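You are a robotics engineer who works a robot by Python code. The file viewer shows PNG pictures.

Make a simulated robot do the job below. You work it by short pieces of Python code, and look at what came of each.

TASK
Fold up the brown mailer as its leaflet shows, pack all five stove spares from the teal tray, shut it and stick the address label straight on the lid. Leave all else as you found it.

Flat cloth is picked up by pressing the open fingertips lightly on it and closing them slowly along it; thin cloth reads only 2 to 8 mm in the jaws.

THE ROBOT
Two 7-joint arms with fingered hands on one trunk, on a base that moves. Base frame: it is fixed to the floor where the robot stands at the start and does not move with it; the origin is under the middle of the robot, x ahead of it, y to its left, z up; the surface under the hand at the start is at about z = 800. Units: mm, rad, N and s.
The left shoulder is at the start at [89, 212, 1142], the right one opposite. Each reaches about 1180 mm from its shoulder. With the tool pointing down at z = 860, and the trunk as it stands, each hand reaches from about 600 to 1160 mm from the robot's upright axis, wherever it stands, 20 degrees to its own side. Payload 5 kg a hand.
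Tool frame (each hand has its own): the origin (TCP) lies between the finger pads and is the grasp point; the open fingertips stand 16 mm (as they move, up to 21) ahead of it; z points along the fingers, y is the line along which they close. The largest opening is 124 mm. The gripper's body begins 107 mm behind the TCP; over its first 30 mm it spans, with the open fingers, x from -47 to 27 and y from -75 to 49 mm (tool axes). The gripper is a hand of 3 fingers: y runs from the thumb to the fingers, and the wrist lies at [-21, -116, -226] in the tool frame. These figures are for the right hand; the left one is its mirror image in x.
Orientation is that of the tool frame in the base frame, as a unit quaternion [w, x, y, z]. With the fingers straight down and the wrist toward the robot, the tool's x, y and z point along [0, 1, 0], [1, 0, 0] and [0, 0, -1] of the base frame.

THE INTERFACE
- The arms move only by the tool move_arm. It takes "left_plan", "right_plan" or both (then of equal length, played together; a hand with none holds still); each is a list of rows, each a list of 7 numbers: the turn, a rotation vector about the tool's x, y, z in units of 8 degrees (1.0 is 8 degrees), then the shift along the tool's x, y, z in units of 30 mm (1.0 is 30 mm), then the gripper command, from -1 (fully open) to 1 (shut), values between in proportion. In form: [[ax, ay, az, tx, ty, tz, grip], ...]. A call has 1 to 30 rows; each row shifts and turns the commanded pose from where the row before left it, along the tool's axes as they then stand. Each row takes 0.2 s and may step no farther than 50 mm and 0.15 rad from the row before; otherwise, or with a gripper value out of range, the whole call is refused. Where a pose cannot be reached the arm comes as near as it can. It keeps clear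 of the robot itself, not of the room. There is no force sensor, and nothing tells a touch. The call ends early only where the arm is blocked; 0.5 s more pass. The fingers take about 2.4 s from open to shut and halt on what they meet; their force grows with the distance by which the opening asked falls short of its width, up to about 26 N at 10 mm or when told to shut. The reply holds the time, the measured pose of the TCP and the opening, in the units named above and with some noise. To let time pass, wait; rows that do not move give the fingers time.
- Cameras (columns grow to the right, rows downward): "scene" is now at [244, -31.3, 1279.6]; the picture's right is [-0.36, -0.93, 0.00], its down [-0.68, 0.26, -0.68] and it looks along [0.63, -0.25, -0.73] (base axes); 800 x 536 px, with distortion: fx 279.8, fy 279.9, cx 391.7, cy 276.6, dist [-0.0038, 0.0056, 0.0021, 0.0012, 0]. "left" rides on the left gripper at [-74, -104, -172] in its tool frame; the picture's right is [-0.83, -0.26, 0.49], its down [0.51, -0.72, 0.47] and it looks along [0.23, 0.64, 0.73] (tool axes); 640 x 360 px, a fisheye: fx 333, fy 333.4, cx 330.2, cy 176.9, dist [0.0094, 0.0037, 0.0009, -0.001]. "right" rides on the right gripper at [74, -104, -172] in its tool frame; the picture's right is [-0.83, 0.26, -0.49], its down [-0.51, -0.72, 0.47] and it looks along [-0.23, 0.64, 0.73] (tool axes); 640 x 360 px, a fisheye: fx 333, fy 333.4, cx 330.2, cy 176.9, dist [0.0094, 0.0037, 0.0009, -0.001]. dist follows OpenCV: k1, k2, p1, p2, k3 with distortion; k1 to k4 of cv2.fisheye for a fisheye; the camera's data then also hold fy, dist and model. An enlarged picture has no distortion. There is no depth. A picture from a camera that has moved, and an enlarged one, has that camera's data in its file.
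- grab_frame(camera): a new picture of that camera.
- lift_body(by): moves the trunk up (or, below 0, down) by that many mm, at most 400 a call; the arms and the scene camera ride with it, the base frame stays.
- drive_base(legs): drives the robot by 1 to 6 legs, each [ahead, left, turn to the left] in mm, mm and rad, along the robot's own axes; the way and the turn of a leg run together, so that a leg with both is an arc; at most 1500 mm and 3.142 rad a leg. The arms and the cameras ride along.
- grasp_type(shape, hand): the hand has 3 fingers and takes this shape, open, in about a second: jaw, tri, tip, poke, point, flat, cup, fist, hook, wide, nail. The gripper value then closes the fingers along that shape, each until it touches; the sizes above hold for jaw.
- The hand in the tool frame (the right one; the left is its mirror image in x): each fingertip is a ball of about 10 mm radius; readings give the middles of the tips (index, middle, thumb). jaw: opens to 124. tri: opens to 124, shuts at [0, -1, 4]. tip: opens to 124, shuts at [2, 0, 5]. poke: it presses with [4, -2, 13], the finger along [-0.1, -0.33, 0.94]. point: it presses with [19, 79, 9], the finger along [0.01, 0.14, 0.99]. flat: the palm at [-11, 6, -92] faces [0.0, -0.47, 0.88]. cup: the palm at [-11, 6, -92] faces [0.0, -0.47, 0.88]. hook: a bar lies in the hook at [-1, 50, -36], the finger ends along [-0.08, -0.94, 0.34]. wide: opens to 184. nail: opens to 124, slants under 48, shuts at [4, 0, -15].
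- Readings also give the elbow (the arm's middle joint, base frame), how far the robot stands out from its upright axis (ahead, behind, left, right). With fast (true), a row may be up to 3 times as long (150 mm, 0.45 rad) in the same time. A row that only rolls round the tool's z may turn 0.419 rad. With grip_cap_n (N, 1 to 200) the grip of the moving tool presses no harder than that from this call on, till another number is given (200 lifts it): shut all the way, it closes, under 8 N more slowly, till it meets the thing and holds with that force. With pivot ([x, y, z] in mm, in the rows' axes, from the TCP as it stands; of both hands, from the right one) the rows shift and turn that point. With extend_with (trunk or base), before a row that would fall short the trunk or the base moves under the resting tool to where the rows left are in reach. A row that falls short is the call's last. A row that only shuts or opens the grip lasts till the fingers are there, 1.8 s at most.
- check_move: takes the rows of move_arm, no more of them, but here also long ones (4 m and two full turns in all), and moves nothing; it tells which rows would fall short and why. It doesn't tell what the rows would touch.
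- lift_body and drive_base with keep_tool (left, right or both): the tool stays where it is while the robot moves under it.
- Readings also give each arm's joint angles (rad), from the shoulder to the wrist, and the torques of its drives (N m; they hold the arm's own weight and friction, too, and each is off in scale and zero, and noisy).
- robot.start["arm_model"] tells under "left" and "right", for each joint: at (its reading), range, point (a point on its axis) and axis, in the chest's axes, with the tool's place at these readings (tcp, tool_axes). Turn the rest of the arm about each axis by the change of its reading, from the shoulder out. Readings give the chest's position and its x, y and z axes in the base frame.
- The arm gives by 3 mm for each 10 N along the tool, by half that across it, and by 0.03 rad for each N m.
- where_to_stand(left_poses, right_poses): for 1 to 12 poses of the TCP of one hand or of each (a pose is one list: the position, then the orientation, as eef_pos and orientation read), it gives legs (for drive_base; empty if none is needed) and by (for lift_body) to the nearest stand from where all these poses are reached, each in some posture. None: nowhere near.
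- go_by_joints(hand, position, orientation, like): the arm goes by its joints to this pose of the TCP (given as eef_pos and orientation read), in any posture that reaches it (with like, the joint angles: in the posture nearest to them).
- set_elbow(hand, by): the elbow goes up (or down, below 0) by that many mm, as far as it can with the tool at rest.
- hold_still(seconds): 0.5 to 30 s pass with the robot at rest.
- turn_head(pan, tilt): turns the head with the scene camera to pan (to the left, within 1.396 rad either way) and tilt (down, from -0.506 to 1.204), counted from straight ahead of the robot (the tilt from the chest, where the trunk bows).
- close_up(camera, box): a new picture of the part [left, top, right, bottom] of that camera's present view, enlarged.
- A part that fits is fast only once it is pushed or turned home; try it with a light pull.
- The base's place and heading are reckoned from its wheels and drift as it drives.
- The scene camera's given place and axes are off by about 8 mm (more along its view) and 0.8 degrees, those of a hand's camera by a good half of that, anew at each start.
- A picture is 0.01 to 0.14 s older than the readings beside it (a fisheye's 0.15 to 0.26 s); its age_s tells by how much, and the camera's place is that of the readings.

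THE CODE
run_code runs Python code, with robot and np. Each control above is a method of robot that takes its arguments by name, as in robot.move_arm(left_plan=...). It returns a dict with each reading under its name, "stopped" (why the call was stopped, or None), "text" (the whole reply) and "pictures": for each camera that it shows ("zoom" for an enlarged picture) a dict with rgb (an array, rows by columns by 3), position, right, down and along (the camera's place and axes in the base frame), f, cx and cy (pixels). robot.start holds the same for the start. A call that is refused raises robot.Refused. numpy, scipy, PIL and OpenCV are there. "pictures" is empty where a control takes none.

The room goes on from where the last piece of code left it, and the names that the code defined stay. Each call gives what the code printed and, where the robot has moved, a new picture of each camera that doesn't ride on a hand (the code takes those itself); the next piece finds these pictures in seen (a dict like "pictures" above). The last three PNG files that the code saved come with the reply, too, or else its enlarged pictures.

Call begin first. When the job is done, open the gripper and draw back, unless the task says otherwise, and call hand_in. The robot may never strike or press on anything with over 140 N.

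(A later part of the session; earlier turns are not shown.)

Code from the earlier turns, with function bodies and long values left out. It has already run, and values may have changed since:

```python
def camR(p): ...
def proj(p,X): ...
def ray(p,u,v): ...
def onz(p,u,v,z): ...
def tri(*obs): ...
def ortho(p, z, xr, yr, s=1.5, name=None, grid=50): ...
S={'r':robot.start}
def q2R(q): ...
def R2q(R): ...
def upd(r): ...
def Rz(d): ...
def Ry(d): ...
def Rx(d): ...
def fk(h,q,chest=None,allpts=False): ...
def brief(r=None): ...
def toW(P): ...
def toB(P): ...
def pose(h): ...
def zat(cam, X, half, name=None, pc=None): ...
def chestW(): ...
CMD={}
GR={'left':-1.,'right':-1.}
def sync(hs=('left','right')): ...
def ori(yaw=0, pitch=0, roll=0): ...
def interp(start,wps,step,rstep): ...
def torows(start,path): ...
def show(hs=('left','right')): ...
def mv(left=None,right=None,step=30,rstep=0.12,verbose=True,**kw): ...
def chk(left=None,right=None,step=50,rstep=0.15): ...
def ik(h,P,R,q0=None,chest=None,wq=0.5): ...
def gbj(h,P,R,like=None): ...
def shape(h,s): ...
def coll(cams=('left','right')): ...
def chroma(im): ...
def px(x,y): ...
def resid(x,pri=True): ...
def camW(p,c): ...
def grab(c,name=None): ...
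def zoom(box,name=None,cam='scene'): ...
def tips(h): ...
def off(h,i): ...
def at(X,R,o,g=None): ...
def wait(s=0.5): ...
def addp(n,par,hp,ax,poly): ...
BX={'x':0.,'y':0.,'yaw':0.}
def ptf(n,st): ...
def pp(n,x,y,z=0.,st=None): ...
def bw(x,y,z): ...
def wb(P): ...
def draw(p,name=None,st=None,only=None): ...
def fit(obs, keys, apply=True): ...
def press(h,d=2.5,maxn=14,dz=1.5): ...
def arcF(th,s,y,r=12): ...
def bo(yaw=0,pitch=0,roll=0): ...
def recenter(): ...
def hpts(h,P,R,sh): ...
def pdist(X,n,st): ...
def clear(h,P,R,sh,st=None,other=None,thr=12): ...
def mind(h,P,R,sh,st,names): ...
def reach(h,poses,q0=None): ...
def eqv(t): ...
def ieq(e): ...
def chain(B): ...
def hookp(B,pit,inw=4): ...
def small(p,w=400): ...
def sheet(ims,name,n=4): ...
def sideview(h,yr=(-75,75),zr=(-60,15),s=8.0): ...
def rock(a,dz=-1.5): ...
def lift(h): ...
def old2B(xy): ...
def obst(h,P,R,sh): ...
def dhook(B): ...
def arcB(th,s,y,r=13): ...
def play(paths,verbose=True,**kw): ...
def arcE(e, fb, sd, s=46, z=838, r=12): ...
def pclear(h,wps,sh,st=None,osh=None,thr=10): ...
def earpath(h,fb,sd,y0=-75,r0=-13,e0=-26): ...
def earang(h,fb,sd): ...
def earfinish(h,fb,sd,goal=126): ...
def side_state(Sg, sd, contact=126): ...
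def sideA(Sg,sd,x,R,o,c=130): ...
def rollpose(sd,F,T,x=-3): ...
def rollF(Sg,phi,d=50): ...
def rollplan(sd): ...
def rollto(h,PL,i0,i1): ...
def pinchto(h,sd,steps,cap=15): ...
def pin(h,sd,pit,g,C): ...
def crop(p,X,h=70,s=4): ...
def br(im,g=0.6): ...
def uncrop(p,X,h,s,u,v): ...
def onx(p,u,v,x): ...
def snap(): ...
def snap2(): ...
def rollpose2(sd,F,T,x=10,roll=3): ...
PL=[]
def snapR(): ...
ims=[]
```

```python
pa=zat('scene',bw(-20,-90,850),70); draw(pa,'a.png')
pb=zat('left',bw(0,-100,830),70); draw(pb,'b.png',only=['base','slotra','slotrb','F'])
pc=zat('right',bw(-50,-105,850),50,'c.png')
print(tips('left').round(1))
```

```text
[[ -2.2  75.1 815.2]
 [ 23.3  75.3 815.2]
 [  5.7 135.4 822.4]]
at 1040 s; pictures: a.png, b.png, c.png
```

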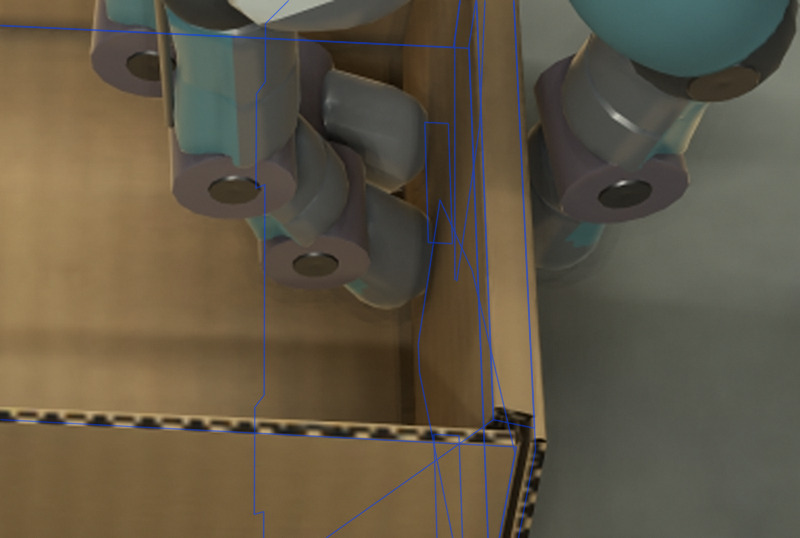

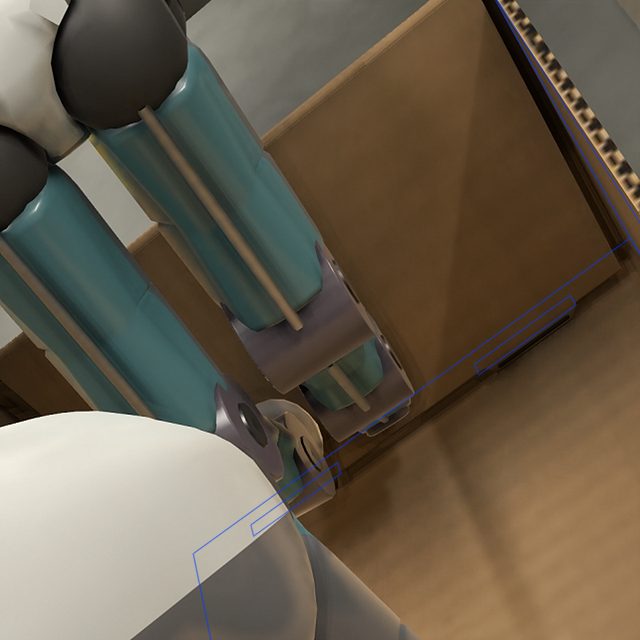

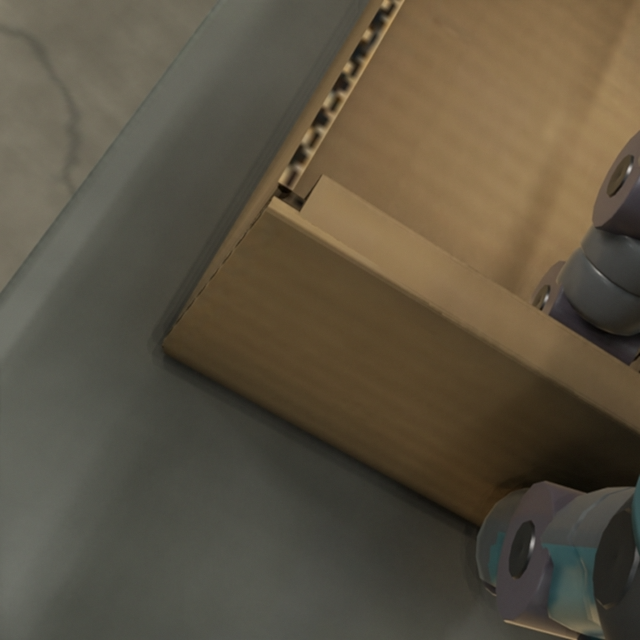

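```python
ims=[]
for dz in (3,2.5,2):
    P,R_=CMD['right']; mv(right=(P+[0,0,dz],R_),step=1,verbose=False); wait(.5)
    t=np.array([wb(x) for x in tips('right')])-[0,0,802]
    print('F',((t[0]+t[1])/2).round(1),'T',t[2].round(1),'err',(pose('right')[0]-CMD['right'][0]).round(1),'w',S['r']['right_gripper_width'])
    snapR()
sheet(ims,'a.png',3)
```

```text
F [ 12.5 -91.2  21.5] T [   8.2 -116.7   24.6] err [-1.2  0.9  1.7] w 14.1
F [ 12.6 -91.1  21.4] T [   8.5 -116.8   25. ] err [-0.8  0.9 -0.4] w 14.0
F [ 13.6 -93.   21.7] T [  10.6 -117.7   25.6] err [ 0.1  0.1 -2.4] w 13.0
at 1044 s; pictures: scene, a.png
```

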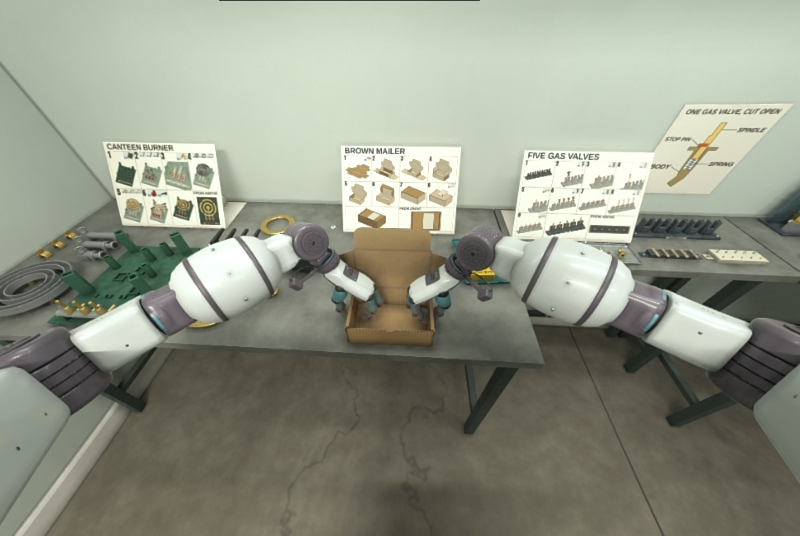

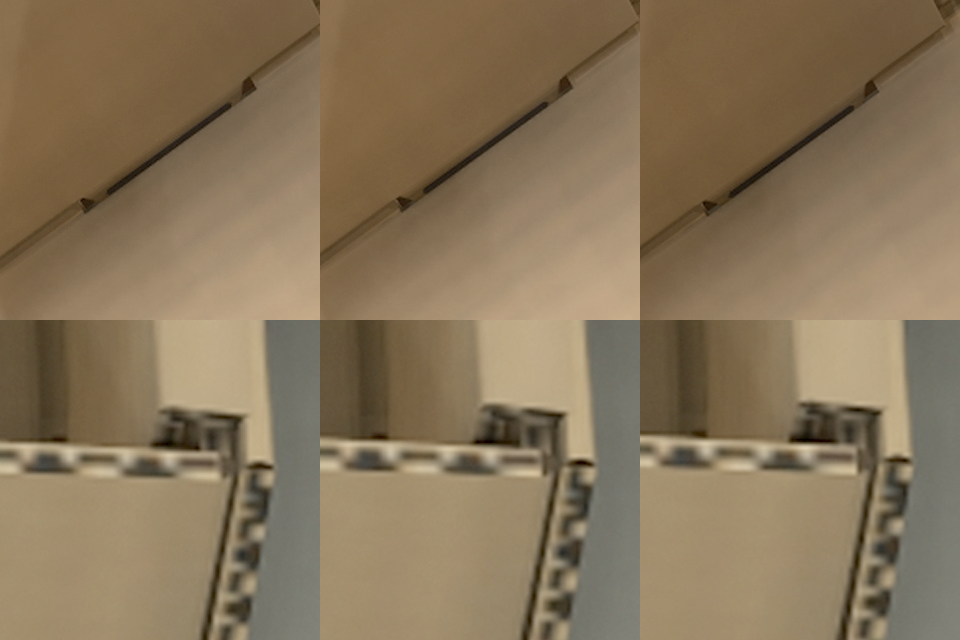

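```python
ims=[]
P,R_=CMD['right']; mv(right=(P+[0,0,-7],R_),step=1.5,verbose=False); wait(.5)
for wc,cap in ((0,12),(0,6),(10.5,6),(16,6)):
    mv(right=(None,None,1-wc/62),verbose=False,grip_cap_n=cap); wait(.8)
    t=np.array([wb(x) for x in tips('right')])-[0,0,802]
    print(wc,cap,'F',((t[0]+t[1])/2).round(1),'T',t[2].round(1),'err',(pose('right')[0]-CMD['right'][0]).round(1),'w',S['r']['right_gripper_width'])
    snapR()
sheet(ims,'a.png',4)
```

```text
0 12 F [ 13.2 -90.2  20.7] T [   8.8 -115.2   24.5] err [-0.4  3.   3.7] w 11.9
0 6 F [ 12.9 -90.7  17.9] T [   9.1 -117.    22.9] err [-0.6  1.7  1.5] w 10.9
10.5 6 F [ 12.1 -90.5  16. ] T [   8.  -118.2   20.8] err [-1.7  2.1 -0.4] w 11.8
16 6 F [ 13.4 -85.6  12.5] T [  10.3 -122.8   18.2] err [ 0.2  1.3 -1.9] w 16.2
at 1051 s; pictures: scene, a.png
```

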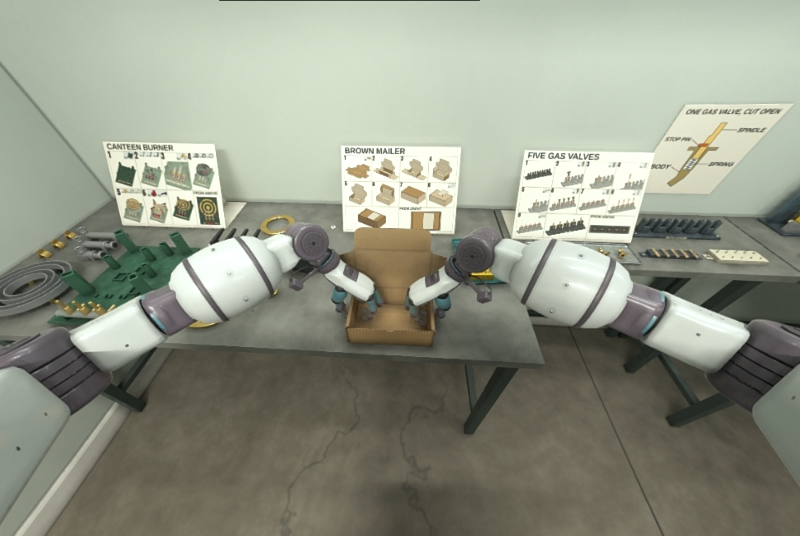

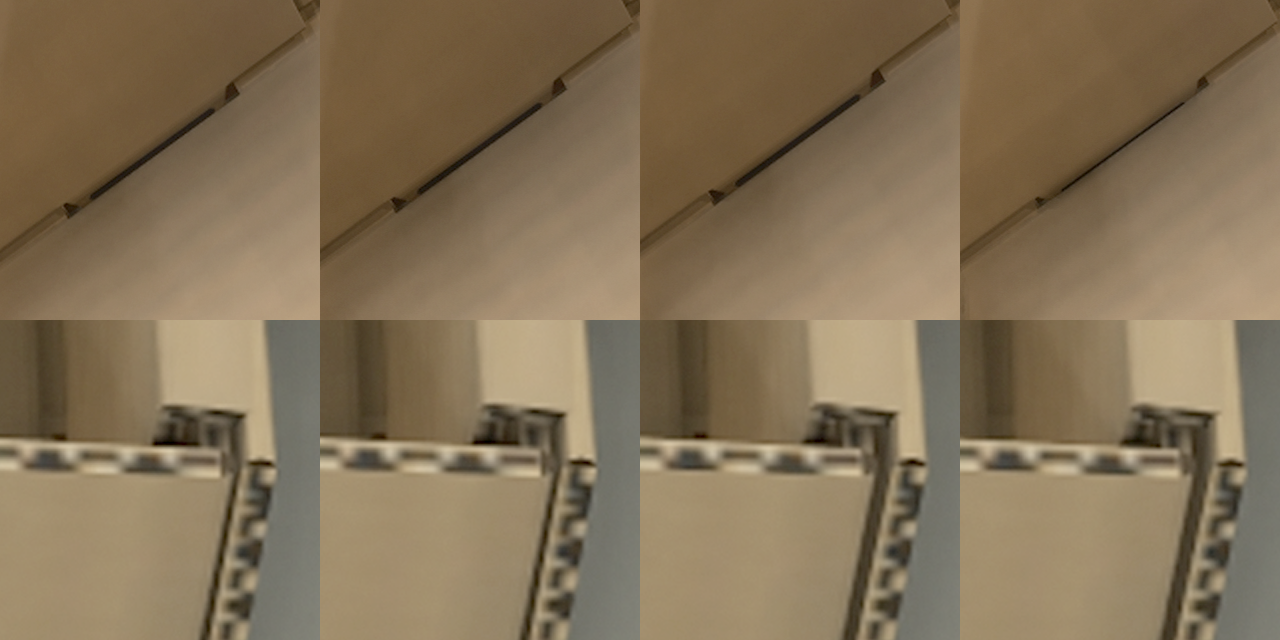

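```python
ims=[]
P,R_=CMD['right']
mv(right=(P+[0,0,3],R_,1-34/62),step=1,verbose=False,grip_cap_n=200); wait(2.0); snapR()
mv(right=(P+[-6,0,95],R_),step=12,verbose=False); 
mv(right=(P+[-14,0,100],ori(91,-3,0),0.9),step=6,verbose=False); wait(1.5); snapR()
sheet(ims,'a.png',2)
pb=zat('scene',bw(-66,-103,868),12,'b.png')
pc=zat('right',bw(-60,-105,865),30,'c.png')
```

```text
at 1059 s; pictures: scene, a.png, b.png, c.png
```

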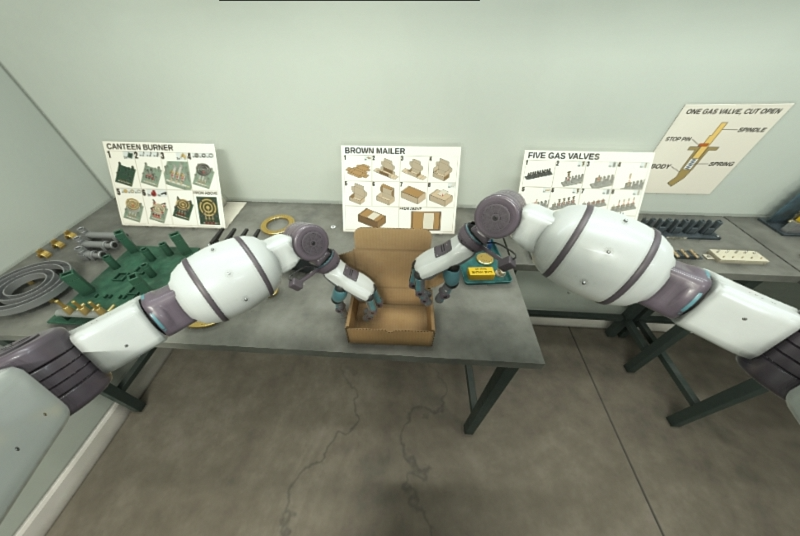

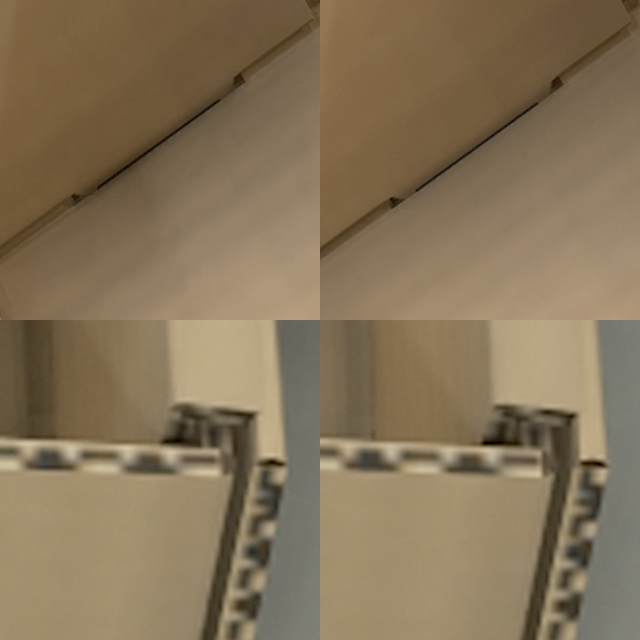

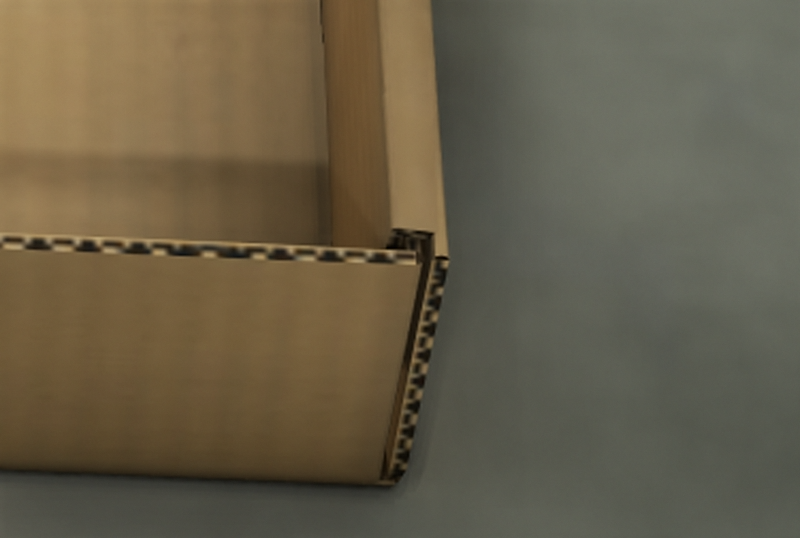

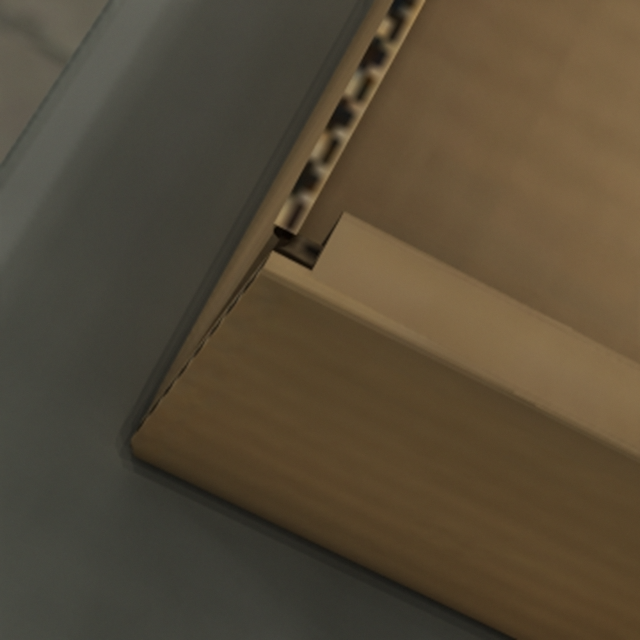

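```python
BX.update(Sr=89,Ur=86,Ir=92)
Rr,_=tri((pb,396,229),(pc,343,210)); print(Rr,_,wb(Rr))
Rq=ori(90+BX['yaw'],-8,0); o2=np.array([-4,12,5])
X=Rr+Rz(BX['yaw'])@np.array([58,-1.5,0])
mv(right=at(X+[0,0,16],Rq,o2),step=6,verbose=False); wait(.5)
print(tips('right')-X)
for i in range(9):
    P,R_=CMD['right']; t=tips('right'); dy=np.clip((X[1]-(t[0][1]+t[1][1])/2)*0.3,-.4,.4)
    mv(right=(P+[0,dy,-2.2],R_),verbose=False)
    e=pose('right')[0]-CMD['right'][0]
    print(e.round(1),(tips('right')[:2]-X).round(1).tolist())
    if e[2]>9 or tips('right')[0][2]<878: break
ims=[]; snapR()
P,R_=CMD['right']; mv(right=(P+[0,0,12],R_),step=2,verbose=False); mv(right=(P+[0,0,50],R_),step=8,verbose=False); wait(.5); snapR()
sheet(ims,'a.png',2)
```

```text
[-67.43 -98.48 877.53] [0.3 0.3] [ -65.09 -100.64  877.53]
[[-12.06   3.26  14.72]
 [ 11.84   3.65  14.01]
 [ -2.65 -23.17  19.21]]
[-0.   0.7 -1.4] [[-13.1, 1.1, 12.8], [10.8, 1.5, 12.1]]
[ 0.7  2.4 -1.6] [[-12.3, 2.4, 10.4], [11.6, 2.8, 9.7]]
[ 0.1  1.7 -1.6] [[-13.0, 1.3, 8.2], [10.9, 1.7, 7.5]]
[ 0.4  1.2 -0.5] [[-13.2, -0.7, 7.2], [11.2, 0.8, 6.4]]
[0.7 1.6 1.1] [[-11.9, -0.2, 7.2], [11.6, 1.2, 5.8]]
[0.4 4.3 3.5] [[-11.9, 1.7, 7.1], [11.2, 3.8, 6.0]]
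[0.8 4.1 4.5] [[-11.2, 0.8, 6.8], [11.6, 3.2, 4.8]]
[-0.   3.2  7.1] [[-12.4, -0.5, 5.8], [10.8, 1.8, 5.2]]
[0.9 4.7 7. ] [[-11.9, 2.9, 4.0], [11.9, 2.1, 3.4]]
at 1071 s; pictures: scene, a.png
```

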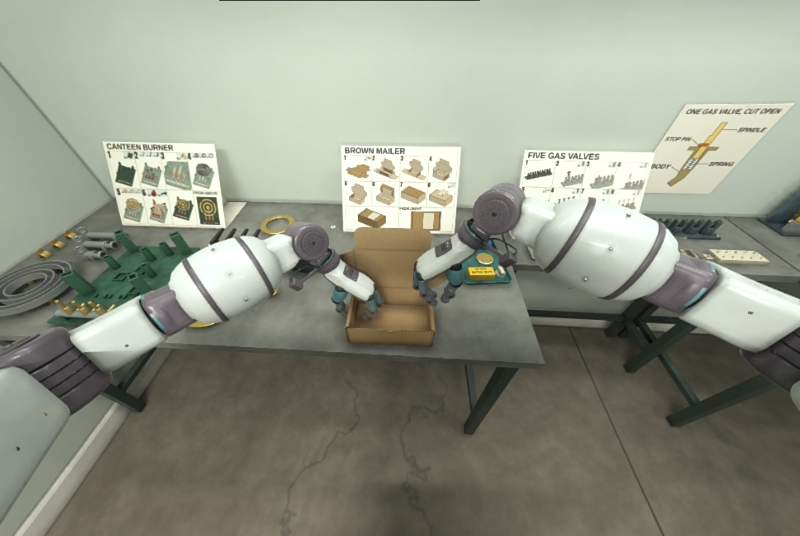

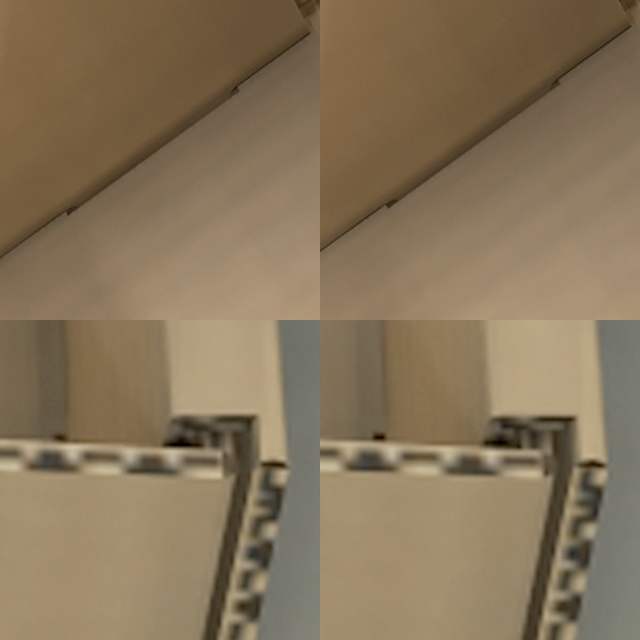

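```python
BX.update(Ur=92,Ir=87)
Rq=ori(90+BX['yaw'],-6,0)
mv(right=(bw(-2,-100,925),Rq,1-40/62),step=8,verbose=False); mv(right=(bw(-2,-103,826),Rq,None),step=12,verbose=False); press('right',3.5)
P,R_=CMD['left']; mv(left=(P+[0,0,10],R_),step=3,verbose=False); mv(left=(P+[-5,0,100],R_),step=12,verbose=False)
Rl=ori(-90+BX['yaw'],-8,0); o3=np.array([4,12,5])
X=bw(-7,102.3,877.5)
mv(left=at(X+[0,0,35],Rl,o3,0.9),step=6,verbose=False); wait(1.0)
mv(left=at(X+[0,0,14],Rl,o3,0.9),step=6,verbose=False); wait(.5)
print(tips('left')-X)
ims=[]
def snapL():
    a=zat('right',bw(-35,100,803),15); p=zat('scene',bw(-66,103,868),12)
    ims.append(np.vstack([br(crop(a,bw(-35,100,804),160,1)),br(crop(p,bw(-66,100,868),80,2))]))
snapL()
for i in range(10):
    P,R_=CMD['left']; t=tips('left'); dy=np.clip((X[1]-(t[0][1]+t[1][1])/2)*0.3,-.4,.4)
    mv(left=(P+[0,dy,-2.2],R_),verbose=False)
    e=pose('left')[0]-CMD['left'][0]
    print(e.round(1),(tips('left')[:2]-X).round(1).tolist())
    if e[2]>9.5 or tips('left')[0][2]<878: break
snapL()
P,R_=CMD['left']; mv(left=(P+[0,0,12],R_),step=2,verbose=False); mv(left=(P+[0,0,50],R_),step=8,verbose=False); wait(.5); snapL()
sheet(ims,'a.png',3)
```

```text
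press right cmd [ -4.31 -99.9  817.  ] e 4.8 tips [[-13.1, -71.4, 814.5], [10.6, -69.6, 813.3], [-1.5, -130.1, 820.9]]
[[-15.79  -0.05  15.07]
 [ 10.02   0.26  13.38]
 [ -6.4   27.48  19.49]]
[-2.9 -1.2 -0.1] [[-16.2, -1.9, 12.5], [9.6, -1.6, 10.7]]
[-0.5  0.7 -0.2] [[-13.9, 0.4, 10.2], [12.0, 0.7, 8.5]]
[-1.  -0.2  0.5] [[-14.3, -0.6, 8.7], [11.5, -0.3, 7.0]]
[-1.5 -1.3  1. ] [[-14.7, -1.2, 7.1], [11.0, -1.3, 5.3]]
[-2.5 -0.5  3.5] [[-15.0, 1.4, 6.6], [10.0, -0.2, 5.6]]
[0.3 0.5 4.6] [[-12.9, 2.5, 6.9], [12.7, 0.6, 4.5]]
[0.  0.4 6.8] [[-11.7, 1.1, 7.0], [12.4, 0.1, 4.4]]
[-0.5 -1.8  8.6] [[-13.5, -1.7, 5.8], [11.9, -2.3, 4.1]]
[-2.1 -1.8 10.5] [[-14.0, -0.6, 5.5], [9.2, -2.2, 5.7]]
at 1096 s; pictures: scene, a.png
```

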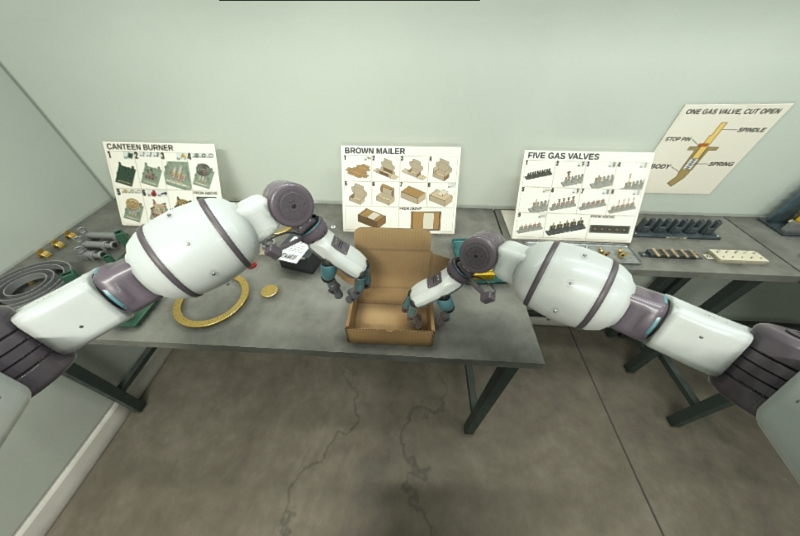

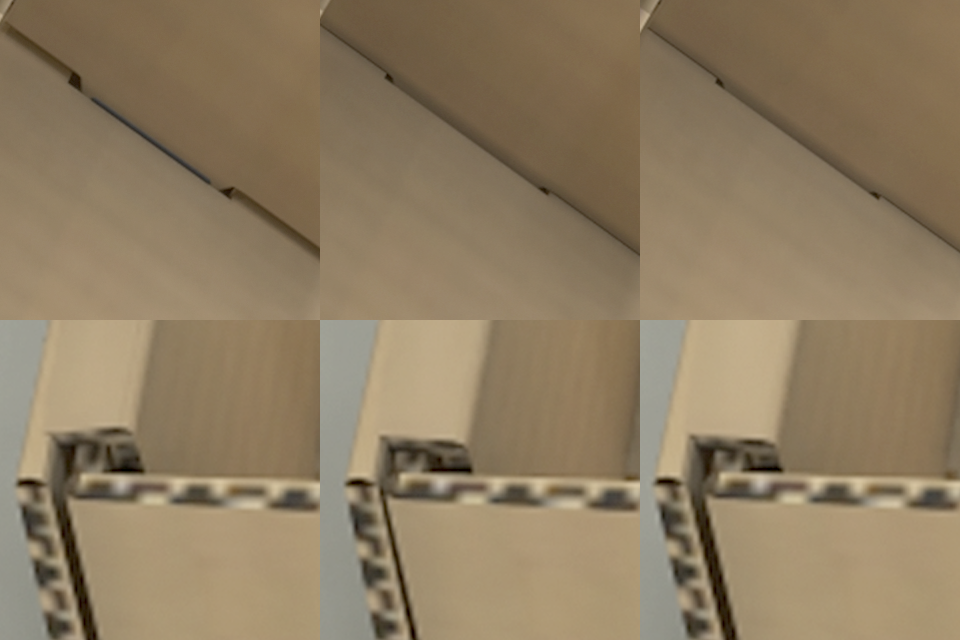

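```python
BX.update(Ul=93,Il=86,Sl=89)
P,R_=CMD['right']; mv(right=(P+[0,0,10],R_),step=3,verbose=False); mv(right=(P+[-3,0,110],R_),step=12,verbose=False)
mv(right=(np.array([-110,-170,1020.]),ori(60,5,0),0.0),left=(np.array([-90,230,1020.]),ori(-65,5,0),0.5),step=22); wait(.5)
pa=zat('scene',np.array([225,-295,815]),130,'a.png')
pb=zat('scene',np.array([30,0,880]),190); draw(pb,'b.png')
pc=zat('scene',np.array([430,0,900]),170,'c.png')
```

```text
L P [ -91.6  231.4 1018.3] err [-1.6  1.4 -1.7] aerr [0.4 0.1 0.3] w 31.3 jaw elb [-486.  617. 1187.] q [ 1.22  1.23 -0.86  2.11  1.71 -1.03 -0.51]
R P [-109.9 -168.4 1020.3] err [0.1 1.6 0.3] aerr [ 0.2 -0.2 -0.1] w 60.5 jaw elb [-370. -687. 1196.] q [ 1.29  1.24 -1.01  2.37  1.29 -0.94  0.14]
at 1102 s; pictures: scene, a.png, b.png, c.png
```

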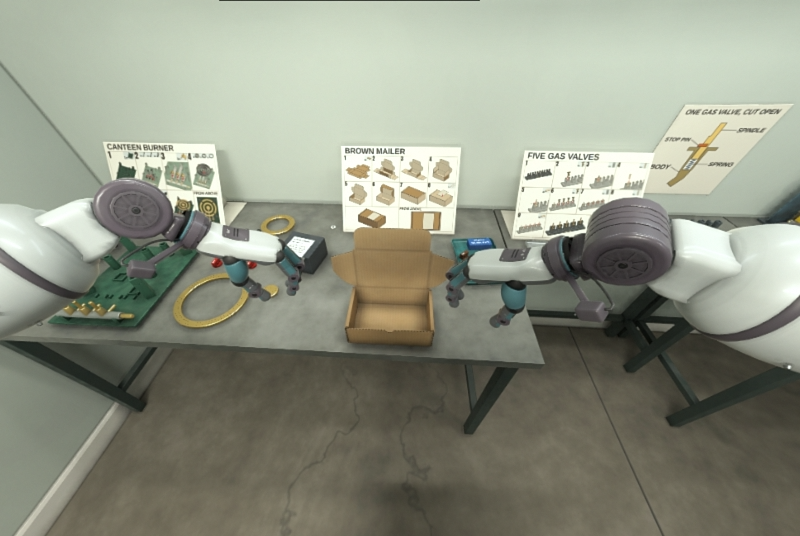

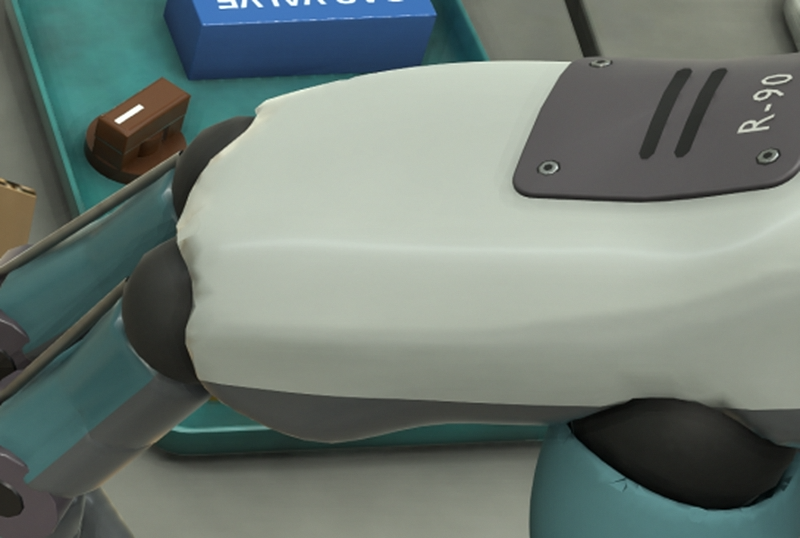

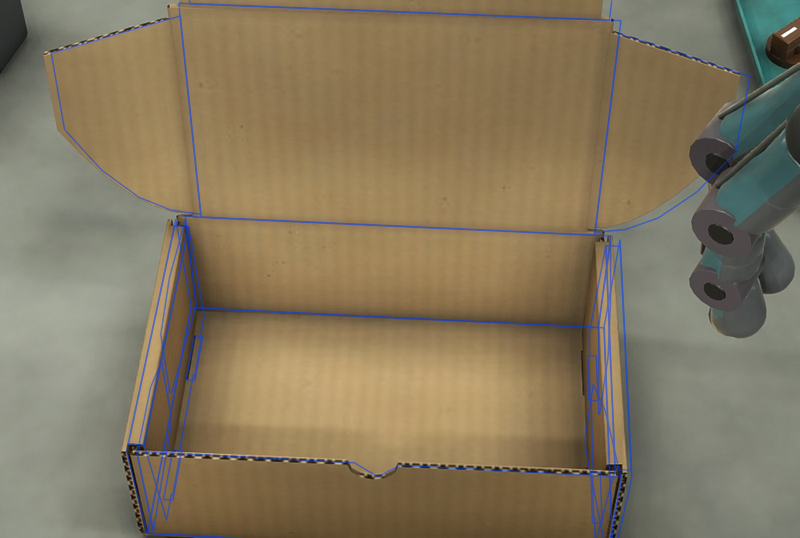

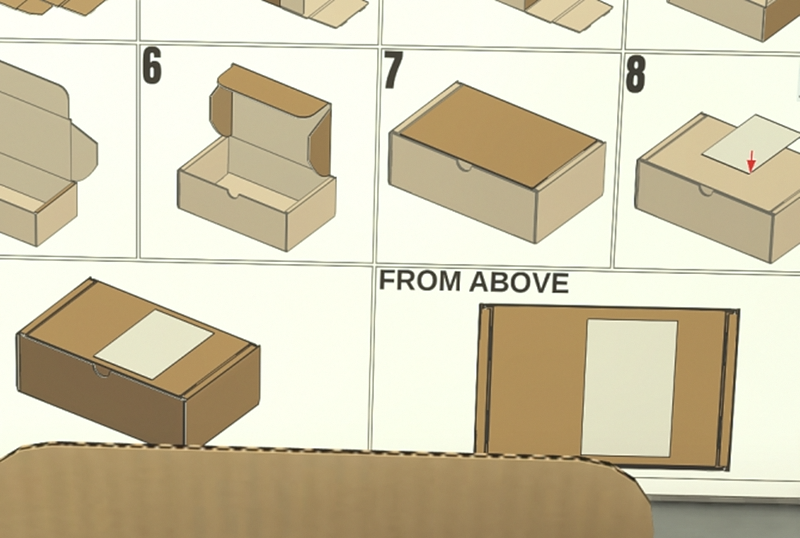

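```python
fit([(pb,612,469,'F',-136,-105.5),(pb,131,453,'F',-136,105.5),(pb,603,233,'B',136,-105.5),(pb,178,215,'B',136,105.5),(pb,146,534,'base',-67.5,105.5),(pb,612,20,'lid',266,-97.5),(pb,172,5,'lid',266,97.5)],['x','y','yaw','F','B','lid'])
mv(right=(np.array([-70,-300,880.]),ori(55,10,0),0.0),step=22); wait(.5)
pa=zat('scene',np.array([225,-295,815]),125,'a.png')
pb=zat('right',np.array([225,-295,815]),150,'b.png')
```

```text
{'x': -4.0, 'y': 6.2, 'yaw': 1.2, 'F': 91.2, 'B': 86.3, 'lid': -0.3} res [1.82 1.55 0.21 0.28 0.69 0.07 1.15]
R P [ -68.4 -299.4  880.9] err [1.6 0.6 0.9] aerr [-0.4 -0.  -0.3] w 60.5 jaw elb [-449. -720. 1226.] q [ 1.03  1.42 -1.09  2.14  1.44 -0.47 -0.29]
at 1106 s; pictures: scene, a.png, b.png
```

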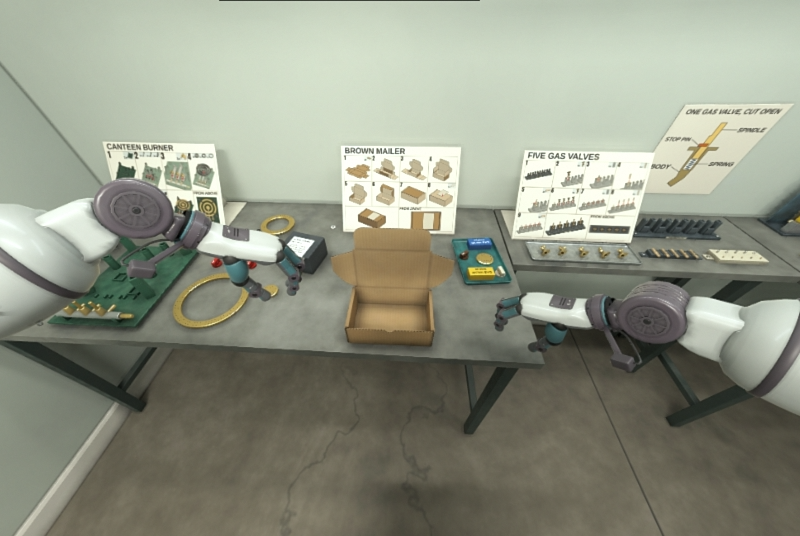

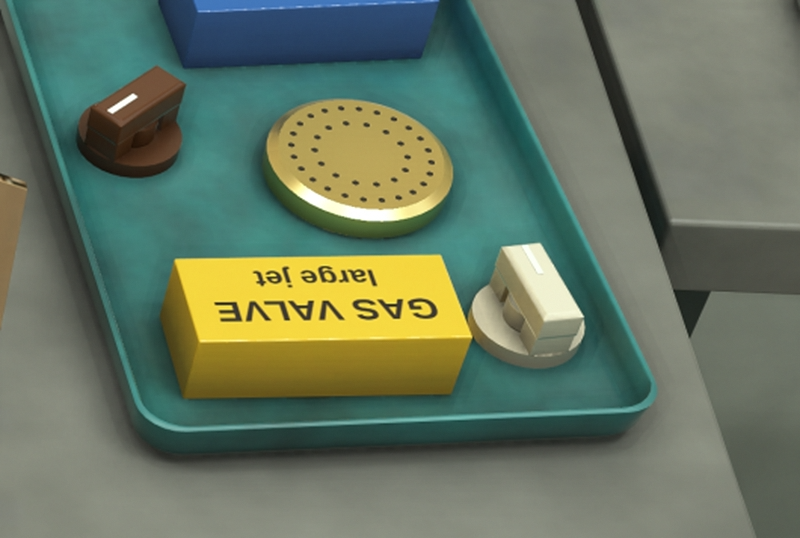

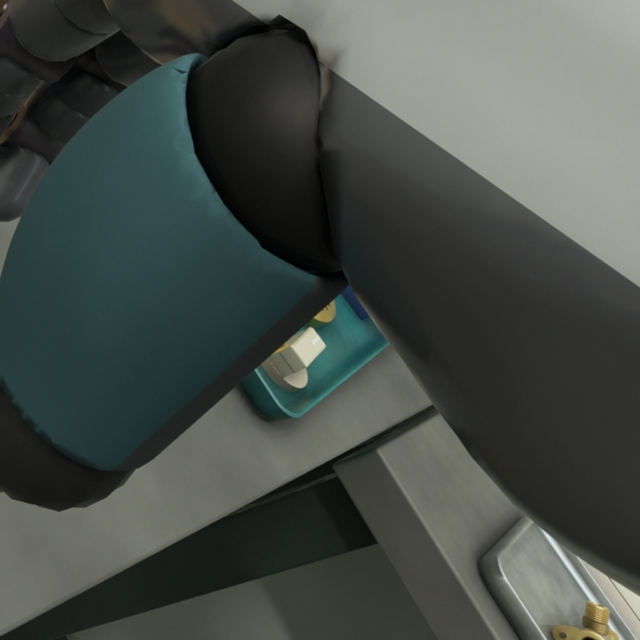

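```python
pa=zat('scene',np.array([245,-300,815]),165,'a.png')
mv(right=[(np.array([0,-350,960.]),ori(30,5,0),0.8),(np.array([200,-410,950.]),ori(5,0,0),0.8)],step=22); wait(.5)
pb=zat('right',np.array([225,-300,815]),170,'b.png')
```

```text
R P [ 198.5 -410.3  950. ] err [-1.5 -0.3  0. ] aerr [0.1 0.2 0.1] w 12.1 jaw elb [-307. -640. 1162.] q [ 1.34  1.06 -0.98  1.62  0.99 -1.05  0.53]
at 1110 s; pictures: scene, a.png, b.png
```

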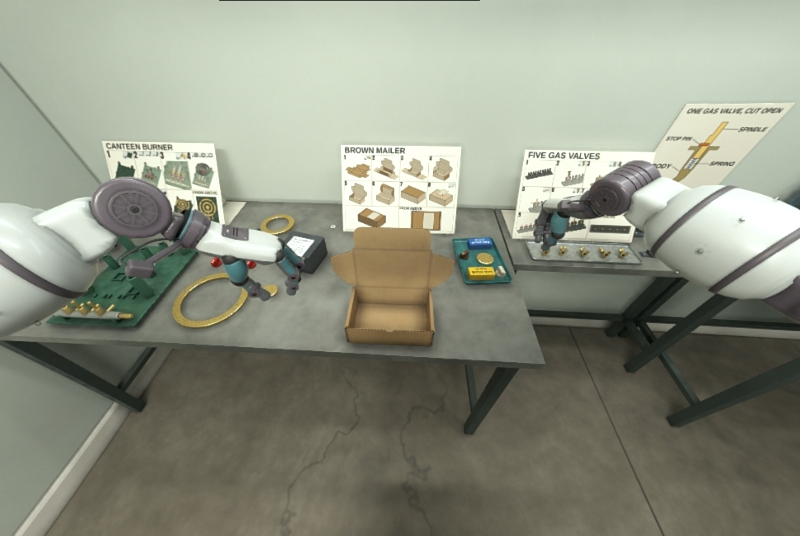

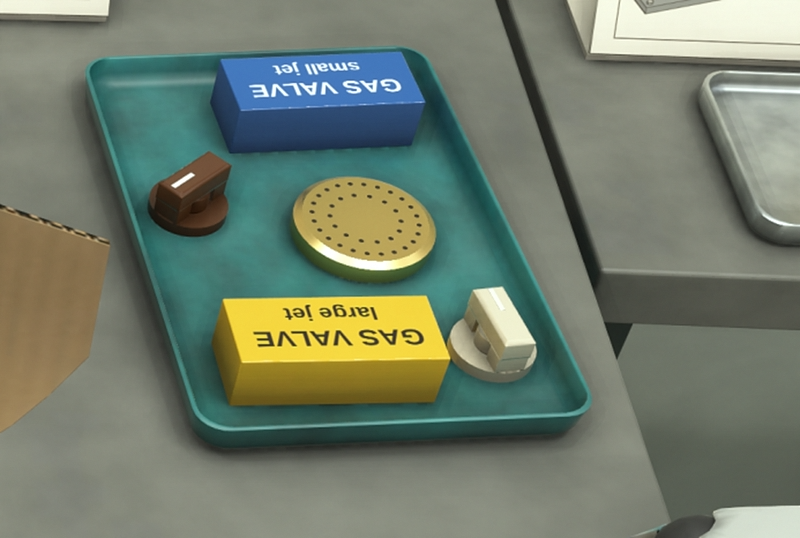

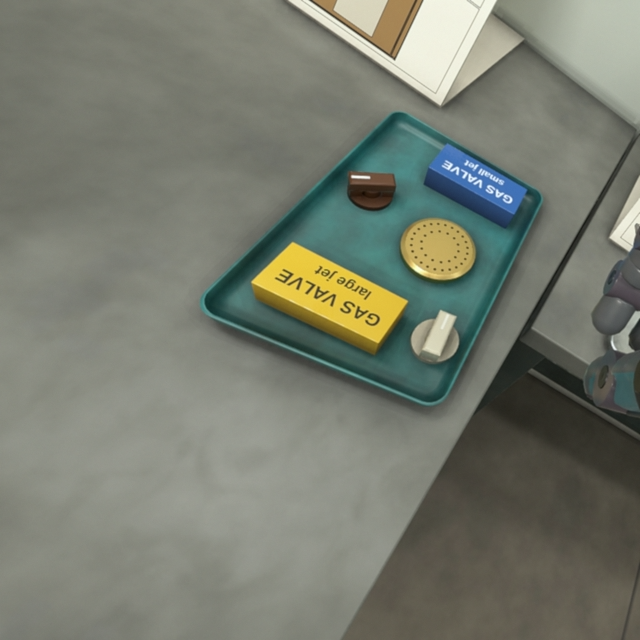

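```python
pts={'Y fl':((236,363),(251,283)),'Y fr':((450,359),(380,344)),'Y br':((430,295),(408,302)),'Y bl':((223,298),(293,242)),'Y fl bot':((229,405),(254,298)),
'B fl':((238,109),(428,168)),'B fr':((424,102),(514,215)),'B br':((402,52),(527,189)),'B bl':((221,58),(445,144)),'B fl bot':((229,151),(424,184)),
'disc':((364,217),(438,247)),
'brown mark':((182,180),(361,177)),'brown tl':((160,187),(349,173)),'brown fr':((231,165),(395,186)),'brown br':((210,152),(393,174)),
'white mark':((497,299),(445,321)),'white fl':((502,346),(422,349)),'white fr':((534,343),(438,356)),'white br':((502,287),(456,317)),'white bl':((474,289),(440,310)),
'tray fl':((200,425),(203,306)),'tray fr':((587,408),(441,402)),'tray bl':((92,62),(398,113)),'tray br':((420,50),(541,194))}
Q={}
for k,(a,b) in pts.items():
    Q[k],r=tri((pa,)+a,(pb,)+b); print(k,Q[k].round(1),r)
ortho(pb,812,(90,380),(-400,-200),3,'a.png')
```

```text
Y fl [ 177.4 -225.8  826. ] [0.2 0.2]
Y fr [ 185.4 -305.2  826.3] [0.4 0.4]
Y br [ 217.  -302.   829.2] [0.9 0.9]
Y bl [ 210.4 -223.8  828.4] [0.9 0.9]
Y fl bot [ 176.2 -226.6  805.4] [1. 1.]
B fl [ 324.8 -242.9  827.1] [0. 0.]
B fr [ 336.3 -320.6  826.7] [0.5 0.5]
B br [ 367.6 -315.7  829. ] [1.3 1.3]
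B bl [ 354.1 -238.4  830.5] [0.1 0.1]
B fl bot [ 325.3 -243.4  804.5] [0.6 0.6]
disc [ 274.3 -289.4  815.9] [0.3 0.3]
brown mark [ 281.7 -215.9  825. ] [0.9 0.9]
brown tl [ 280.2 -207.3  822.4] [1.1 1.1]
brown fr [ 292.4 -236.6  824.9] [0.7 0.7]
brown br [ 300.3 -228.9  825. ] [1. 1.]
white mark [ 221.7 -329.1  824.6] [1. 1.]
white fl [ 198.  -327.6  822.2] [0.4 0.4]
white fr [ 198.9 -339.   823.9] [0.6 0.6]
white br [ 229.6 -333.1  823.3] [0.6 0.6]
white bl [ 226.8 -321.5  824.4] [0.9 0.9]
tray fl [ 157.4 -213.3  812.2] [0.1 0.1]
tray fr [ 178.6 -358.2  811. ] [0.4 0.4]
tray bl [ 364.8 -187.3  816.6] [0.1 0.1]
tray br [ 382.  -327.9  819.6] [1.4 1.4]
at 1110 s; pictures: a.png
```

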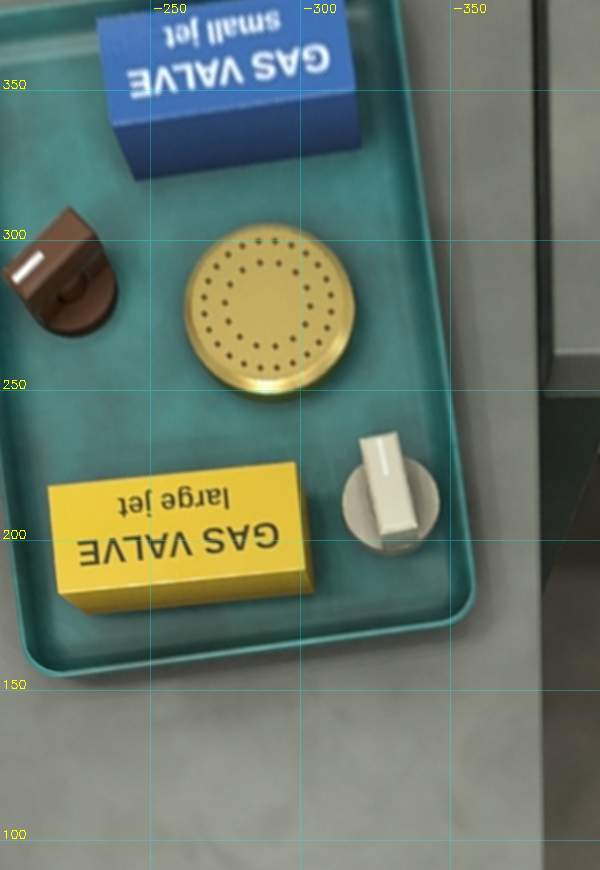

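```python
oG=np.array([-4,0,4.])
IT={'yellow':(np.array([197.6,-264.2,821.3]),5.3,33),'blue':(np.array([345.5,-279.4,820.5]),9.2,32),
    'white':(np.array([213.3,-330.3,821.3]),101.5,11.5),'brown':(np.array([286.4,-221.4,821.6]),41,11.5),'disc':(np.array([274.3,-289.4,813.5]),60,56)}
def gw(w): return float(np.clip(1-w/62,-1,1))
L0=(CMD['left'][0],CMD['left'][1],GR['left'])
for k,(X,yw,w) in IT.items():
    a=at(X,ori(yw),oG,gw(w+11)); print(k,clear('right',a[0],a[1],a[2],thr=40),obst('right',a[0],a[1],a[2]))
    reach('right',[a],S['r']['right_joint angles'])
for k,X,yw,pit,rol,w in (('blue',(8,27,821),90,0,0,32),('yellow',(8,-27,821),90,0,0,33),('kl',(5,66,821),90,22,0,12),('kl',(5,66,821),45,10,10,12),('kl',(0,66,821),10,0,5,12),('kr',(0,-66,821),10,0,0,12),('kr',(0,-66,821),10,0,-8,12),('kr',(0,-66,821),45,0,0,12),('kr',(5,-66,821),90,-10,0,12),('disc',(8,0,838),90,0,0,56)):
    a=at(bw(*X),ori(yw+BX['yaw'],pit,rol),oG,gw(w+9)); print(k,X,yw,pit,rol,clear('right',a[0],a[1],a[2],thr=14))
```

```text
yellow table/i2:10 Dr/cam:27 tray/i1:-12
[ 197. -260.  825.] e 0.0 [ 1.25  0.83 -1.05  1.6   0.68 -1.04  0.77] elb [-264. -565. 1080.] wr [  84. -292. 1051.]
blue table/i2:9 tray/i1:-12 leaflet/m2:42
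[ 345. -275.  824.] e 0.0 [ 1.43  0.59 -1.08  1.02  0.91 -0.88  0.35] elb [-179. -467. 1100.] wr [ 234. -315. 1050.]
white table/i2:10 tray/i1:-12
[ 209. -331.  825.] e 0.0 [ 1.38  0.59 -0.78  0.81  1.58 -1.58 -1.65] elb [-187. -470. 1088.] wr [ 253. -440. 1051.]
brown table/i2:10 tray/i1:-12
[ 284. -218.  826.] e 0.0 [ 1.37  0.62 -1.01  1.13  1.25 -0.91 -0.31] elb [-197. -482. 1083.] wr [ 210. -310. 1051.]
disc table/m2:2 tray/i1:-12
[ 271. -287.  818.] e 0.0 [ 1.33  0.62 -0.83  0.97  1.47 -1.11 -0.91] elb [-202. -483. 1074.] wr [ 231. -398. 1043.]
blue (8, 27, 821) 90 0 0 Il/m0:7 Il/m1:7 T/wrist:7 Ul/m0:7 Ul/m1:7 base/i2:7 base/m2:8 base/t2:9 table/i2:10 Sl/m0:14 Sl/m1:14
yellow (8, -27, 821) 90 0 0 base/i2:7 base/m2:8 base/t2:9 table/i2:10
kl (5, 66, 821) 90 22 0 Il/m1:-1 Ul/m1:-1 base/t2:2 Il/m2:3 table/t2:4 Dr/wrist:5 Il/m0:5 Ul/m0:5 Sl/m1:6 Il/i1:7 Il/i2:7 eBl/m1:7 Sl/m0:9 eBl/m2:9 Il/i0:10 Sl/m2:10 Ul/i0:10 Ul/i1:10 eFl/i1:12 eFl/i2:12 Ul/m2:13 lid/wrist:13 base/i2:14 base/m2:14
kl (5, 66, 821) 45 10 10 Il/i0:-2 Il/i1:-2 Ul/i0:-2 Ul/i1:-2 Il/i2:-1 Sl/i0:5 Sl/i1:5 eBl/i1:5 base/t2:6 eBl/i0:6 Sl/i2:7 eBl/i2:7 base/m2:9 eFl/i1:9 lid/m0:9 lid/m1:9 table/t2:9 B/m0:10 B/m1:10 eFl/i2:10 Il/m0:12 Il/m1:12 Ul/m0:12 Ul/m1:12 base/i2:12 eFl/i0:14
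kl (0, 66, 821) 10 0 5 Il/i0:0 Il/i1:0 Ul/i0:0 Ul/i1:3 Il/i2:4 eBl/i0:6 eBl/i1:6 B/m0:7 B/m1:7 Sl/i0:7 Sl/i1:7 base/m2:7 lid/m0:7 lid/m1:7 base/i2:8 base/t2:9 table/m2:9 eBl/i2:11 Sl/i2:12 F/t0:13 F/t1:13
kr (0, -66, 821) 10 0 0 B/m0:7 B/m1:7 base/i2:7 lid/m0:7 lid/m1:7 base/m2:8 base/t2:9 table/i2:10 F/t0:12 F/t1:12
kr (0, -66, 821) 10 0 -8 base/i2:5 base/t2:8 table/i2:8 B/m0:9 B/m1:9 base/m2:9 lid/m0:9 lid/m1:9 F/t0:10 F/t1:10
kr (0, -66, 821) 45 0 0 eFr/t1:-2 Ir/t1:0 Ur/t1:0 Ir/t0:2 Ur/t0:2 eFr/t2:2 eFr/t0:4 Ir/t2:5 Sr/t1:6 Sr/t0:7 base/i2:7 base/m2:8 base/t2:9 table/i2:10 Sr/t2:12
kr (5, -66, 821) 90 -10 0 eFr/t1:-6 eFr/t2:-6 Ir/t1:-5 Ur/t1:-5 Ir/t2:-2 eBr/t1:1 Sr/t1:2 eBr/t2:2 Ir/t0:3 Ur/t0:3 base/i2:4 Sr/t2:5 base/m2:5 Sr/t0:7 table/i2:7 Ur/t2:11 base/t2:12 base/i1:13
disc (8, 0, 838) 90 0 0 table/m2:27
at 1110 s; pictures: none, as the robot has not moved
```

```python
def pick(k,cap=10,extra=11):
    X,yw,w=IT[k]; R=ori(yw)
    a=at(X+[0,0,100],R,oG,gw(w+extra)); mv(right=a,step=22,verbose=False); 
    mv(right=at(X+[0,0,32],R,oG),step=14,verbose=False); wait(.5)
    e=pose('right')[0]-CMD['right'][0]; e[2]=0
    mv(right=at(X-e,R,oG),step=6,verbose=False)
    print('at',(pose('right')[0]+R@oG-X).round(1),tips('right').round(1).tolist())
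    mv(right=(None,None,1.0),verbose=False,grip_cap_n=cap); wait(.8)
    print('w',S['r']['right_gripper_width'],tips('right').round(1).tolist())
    z=pose('right')[0][2]
    P,R=CMD['right']; mv(right=(P+[0,0,12],R),step=4,verbose=False); mv(right=(P+[0,0,60],R),step=12,verbose=False); wait(.5)
    print('w',S['r']['right_gripper_width'])
    return z
zg=pick('yellow')
pa=zat('scene',np.array([225,-280,840]),130,'a.png'); pb=zat('right',pose('right')[0],70,'b.png')
```

```text
at [-1.   0.5  6.4] [[227.2, -249.0, 826.4], [230.1, -272.8, 826.3], [163.6, -262.7, 829.7]]
w 30.2 [[218.9, -249.2, 821.5], [221.7, -274.2, 821.9], [170.1, -262.6, 823.1]]
w 30.2
at 1120 s; pictures: scene, a.png, b.png
```

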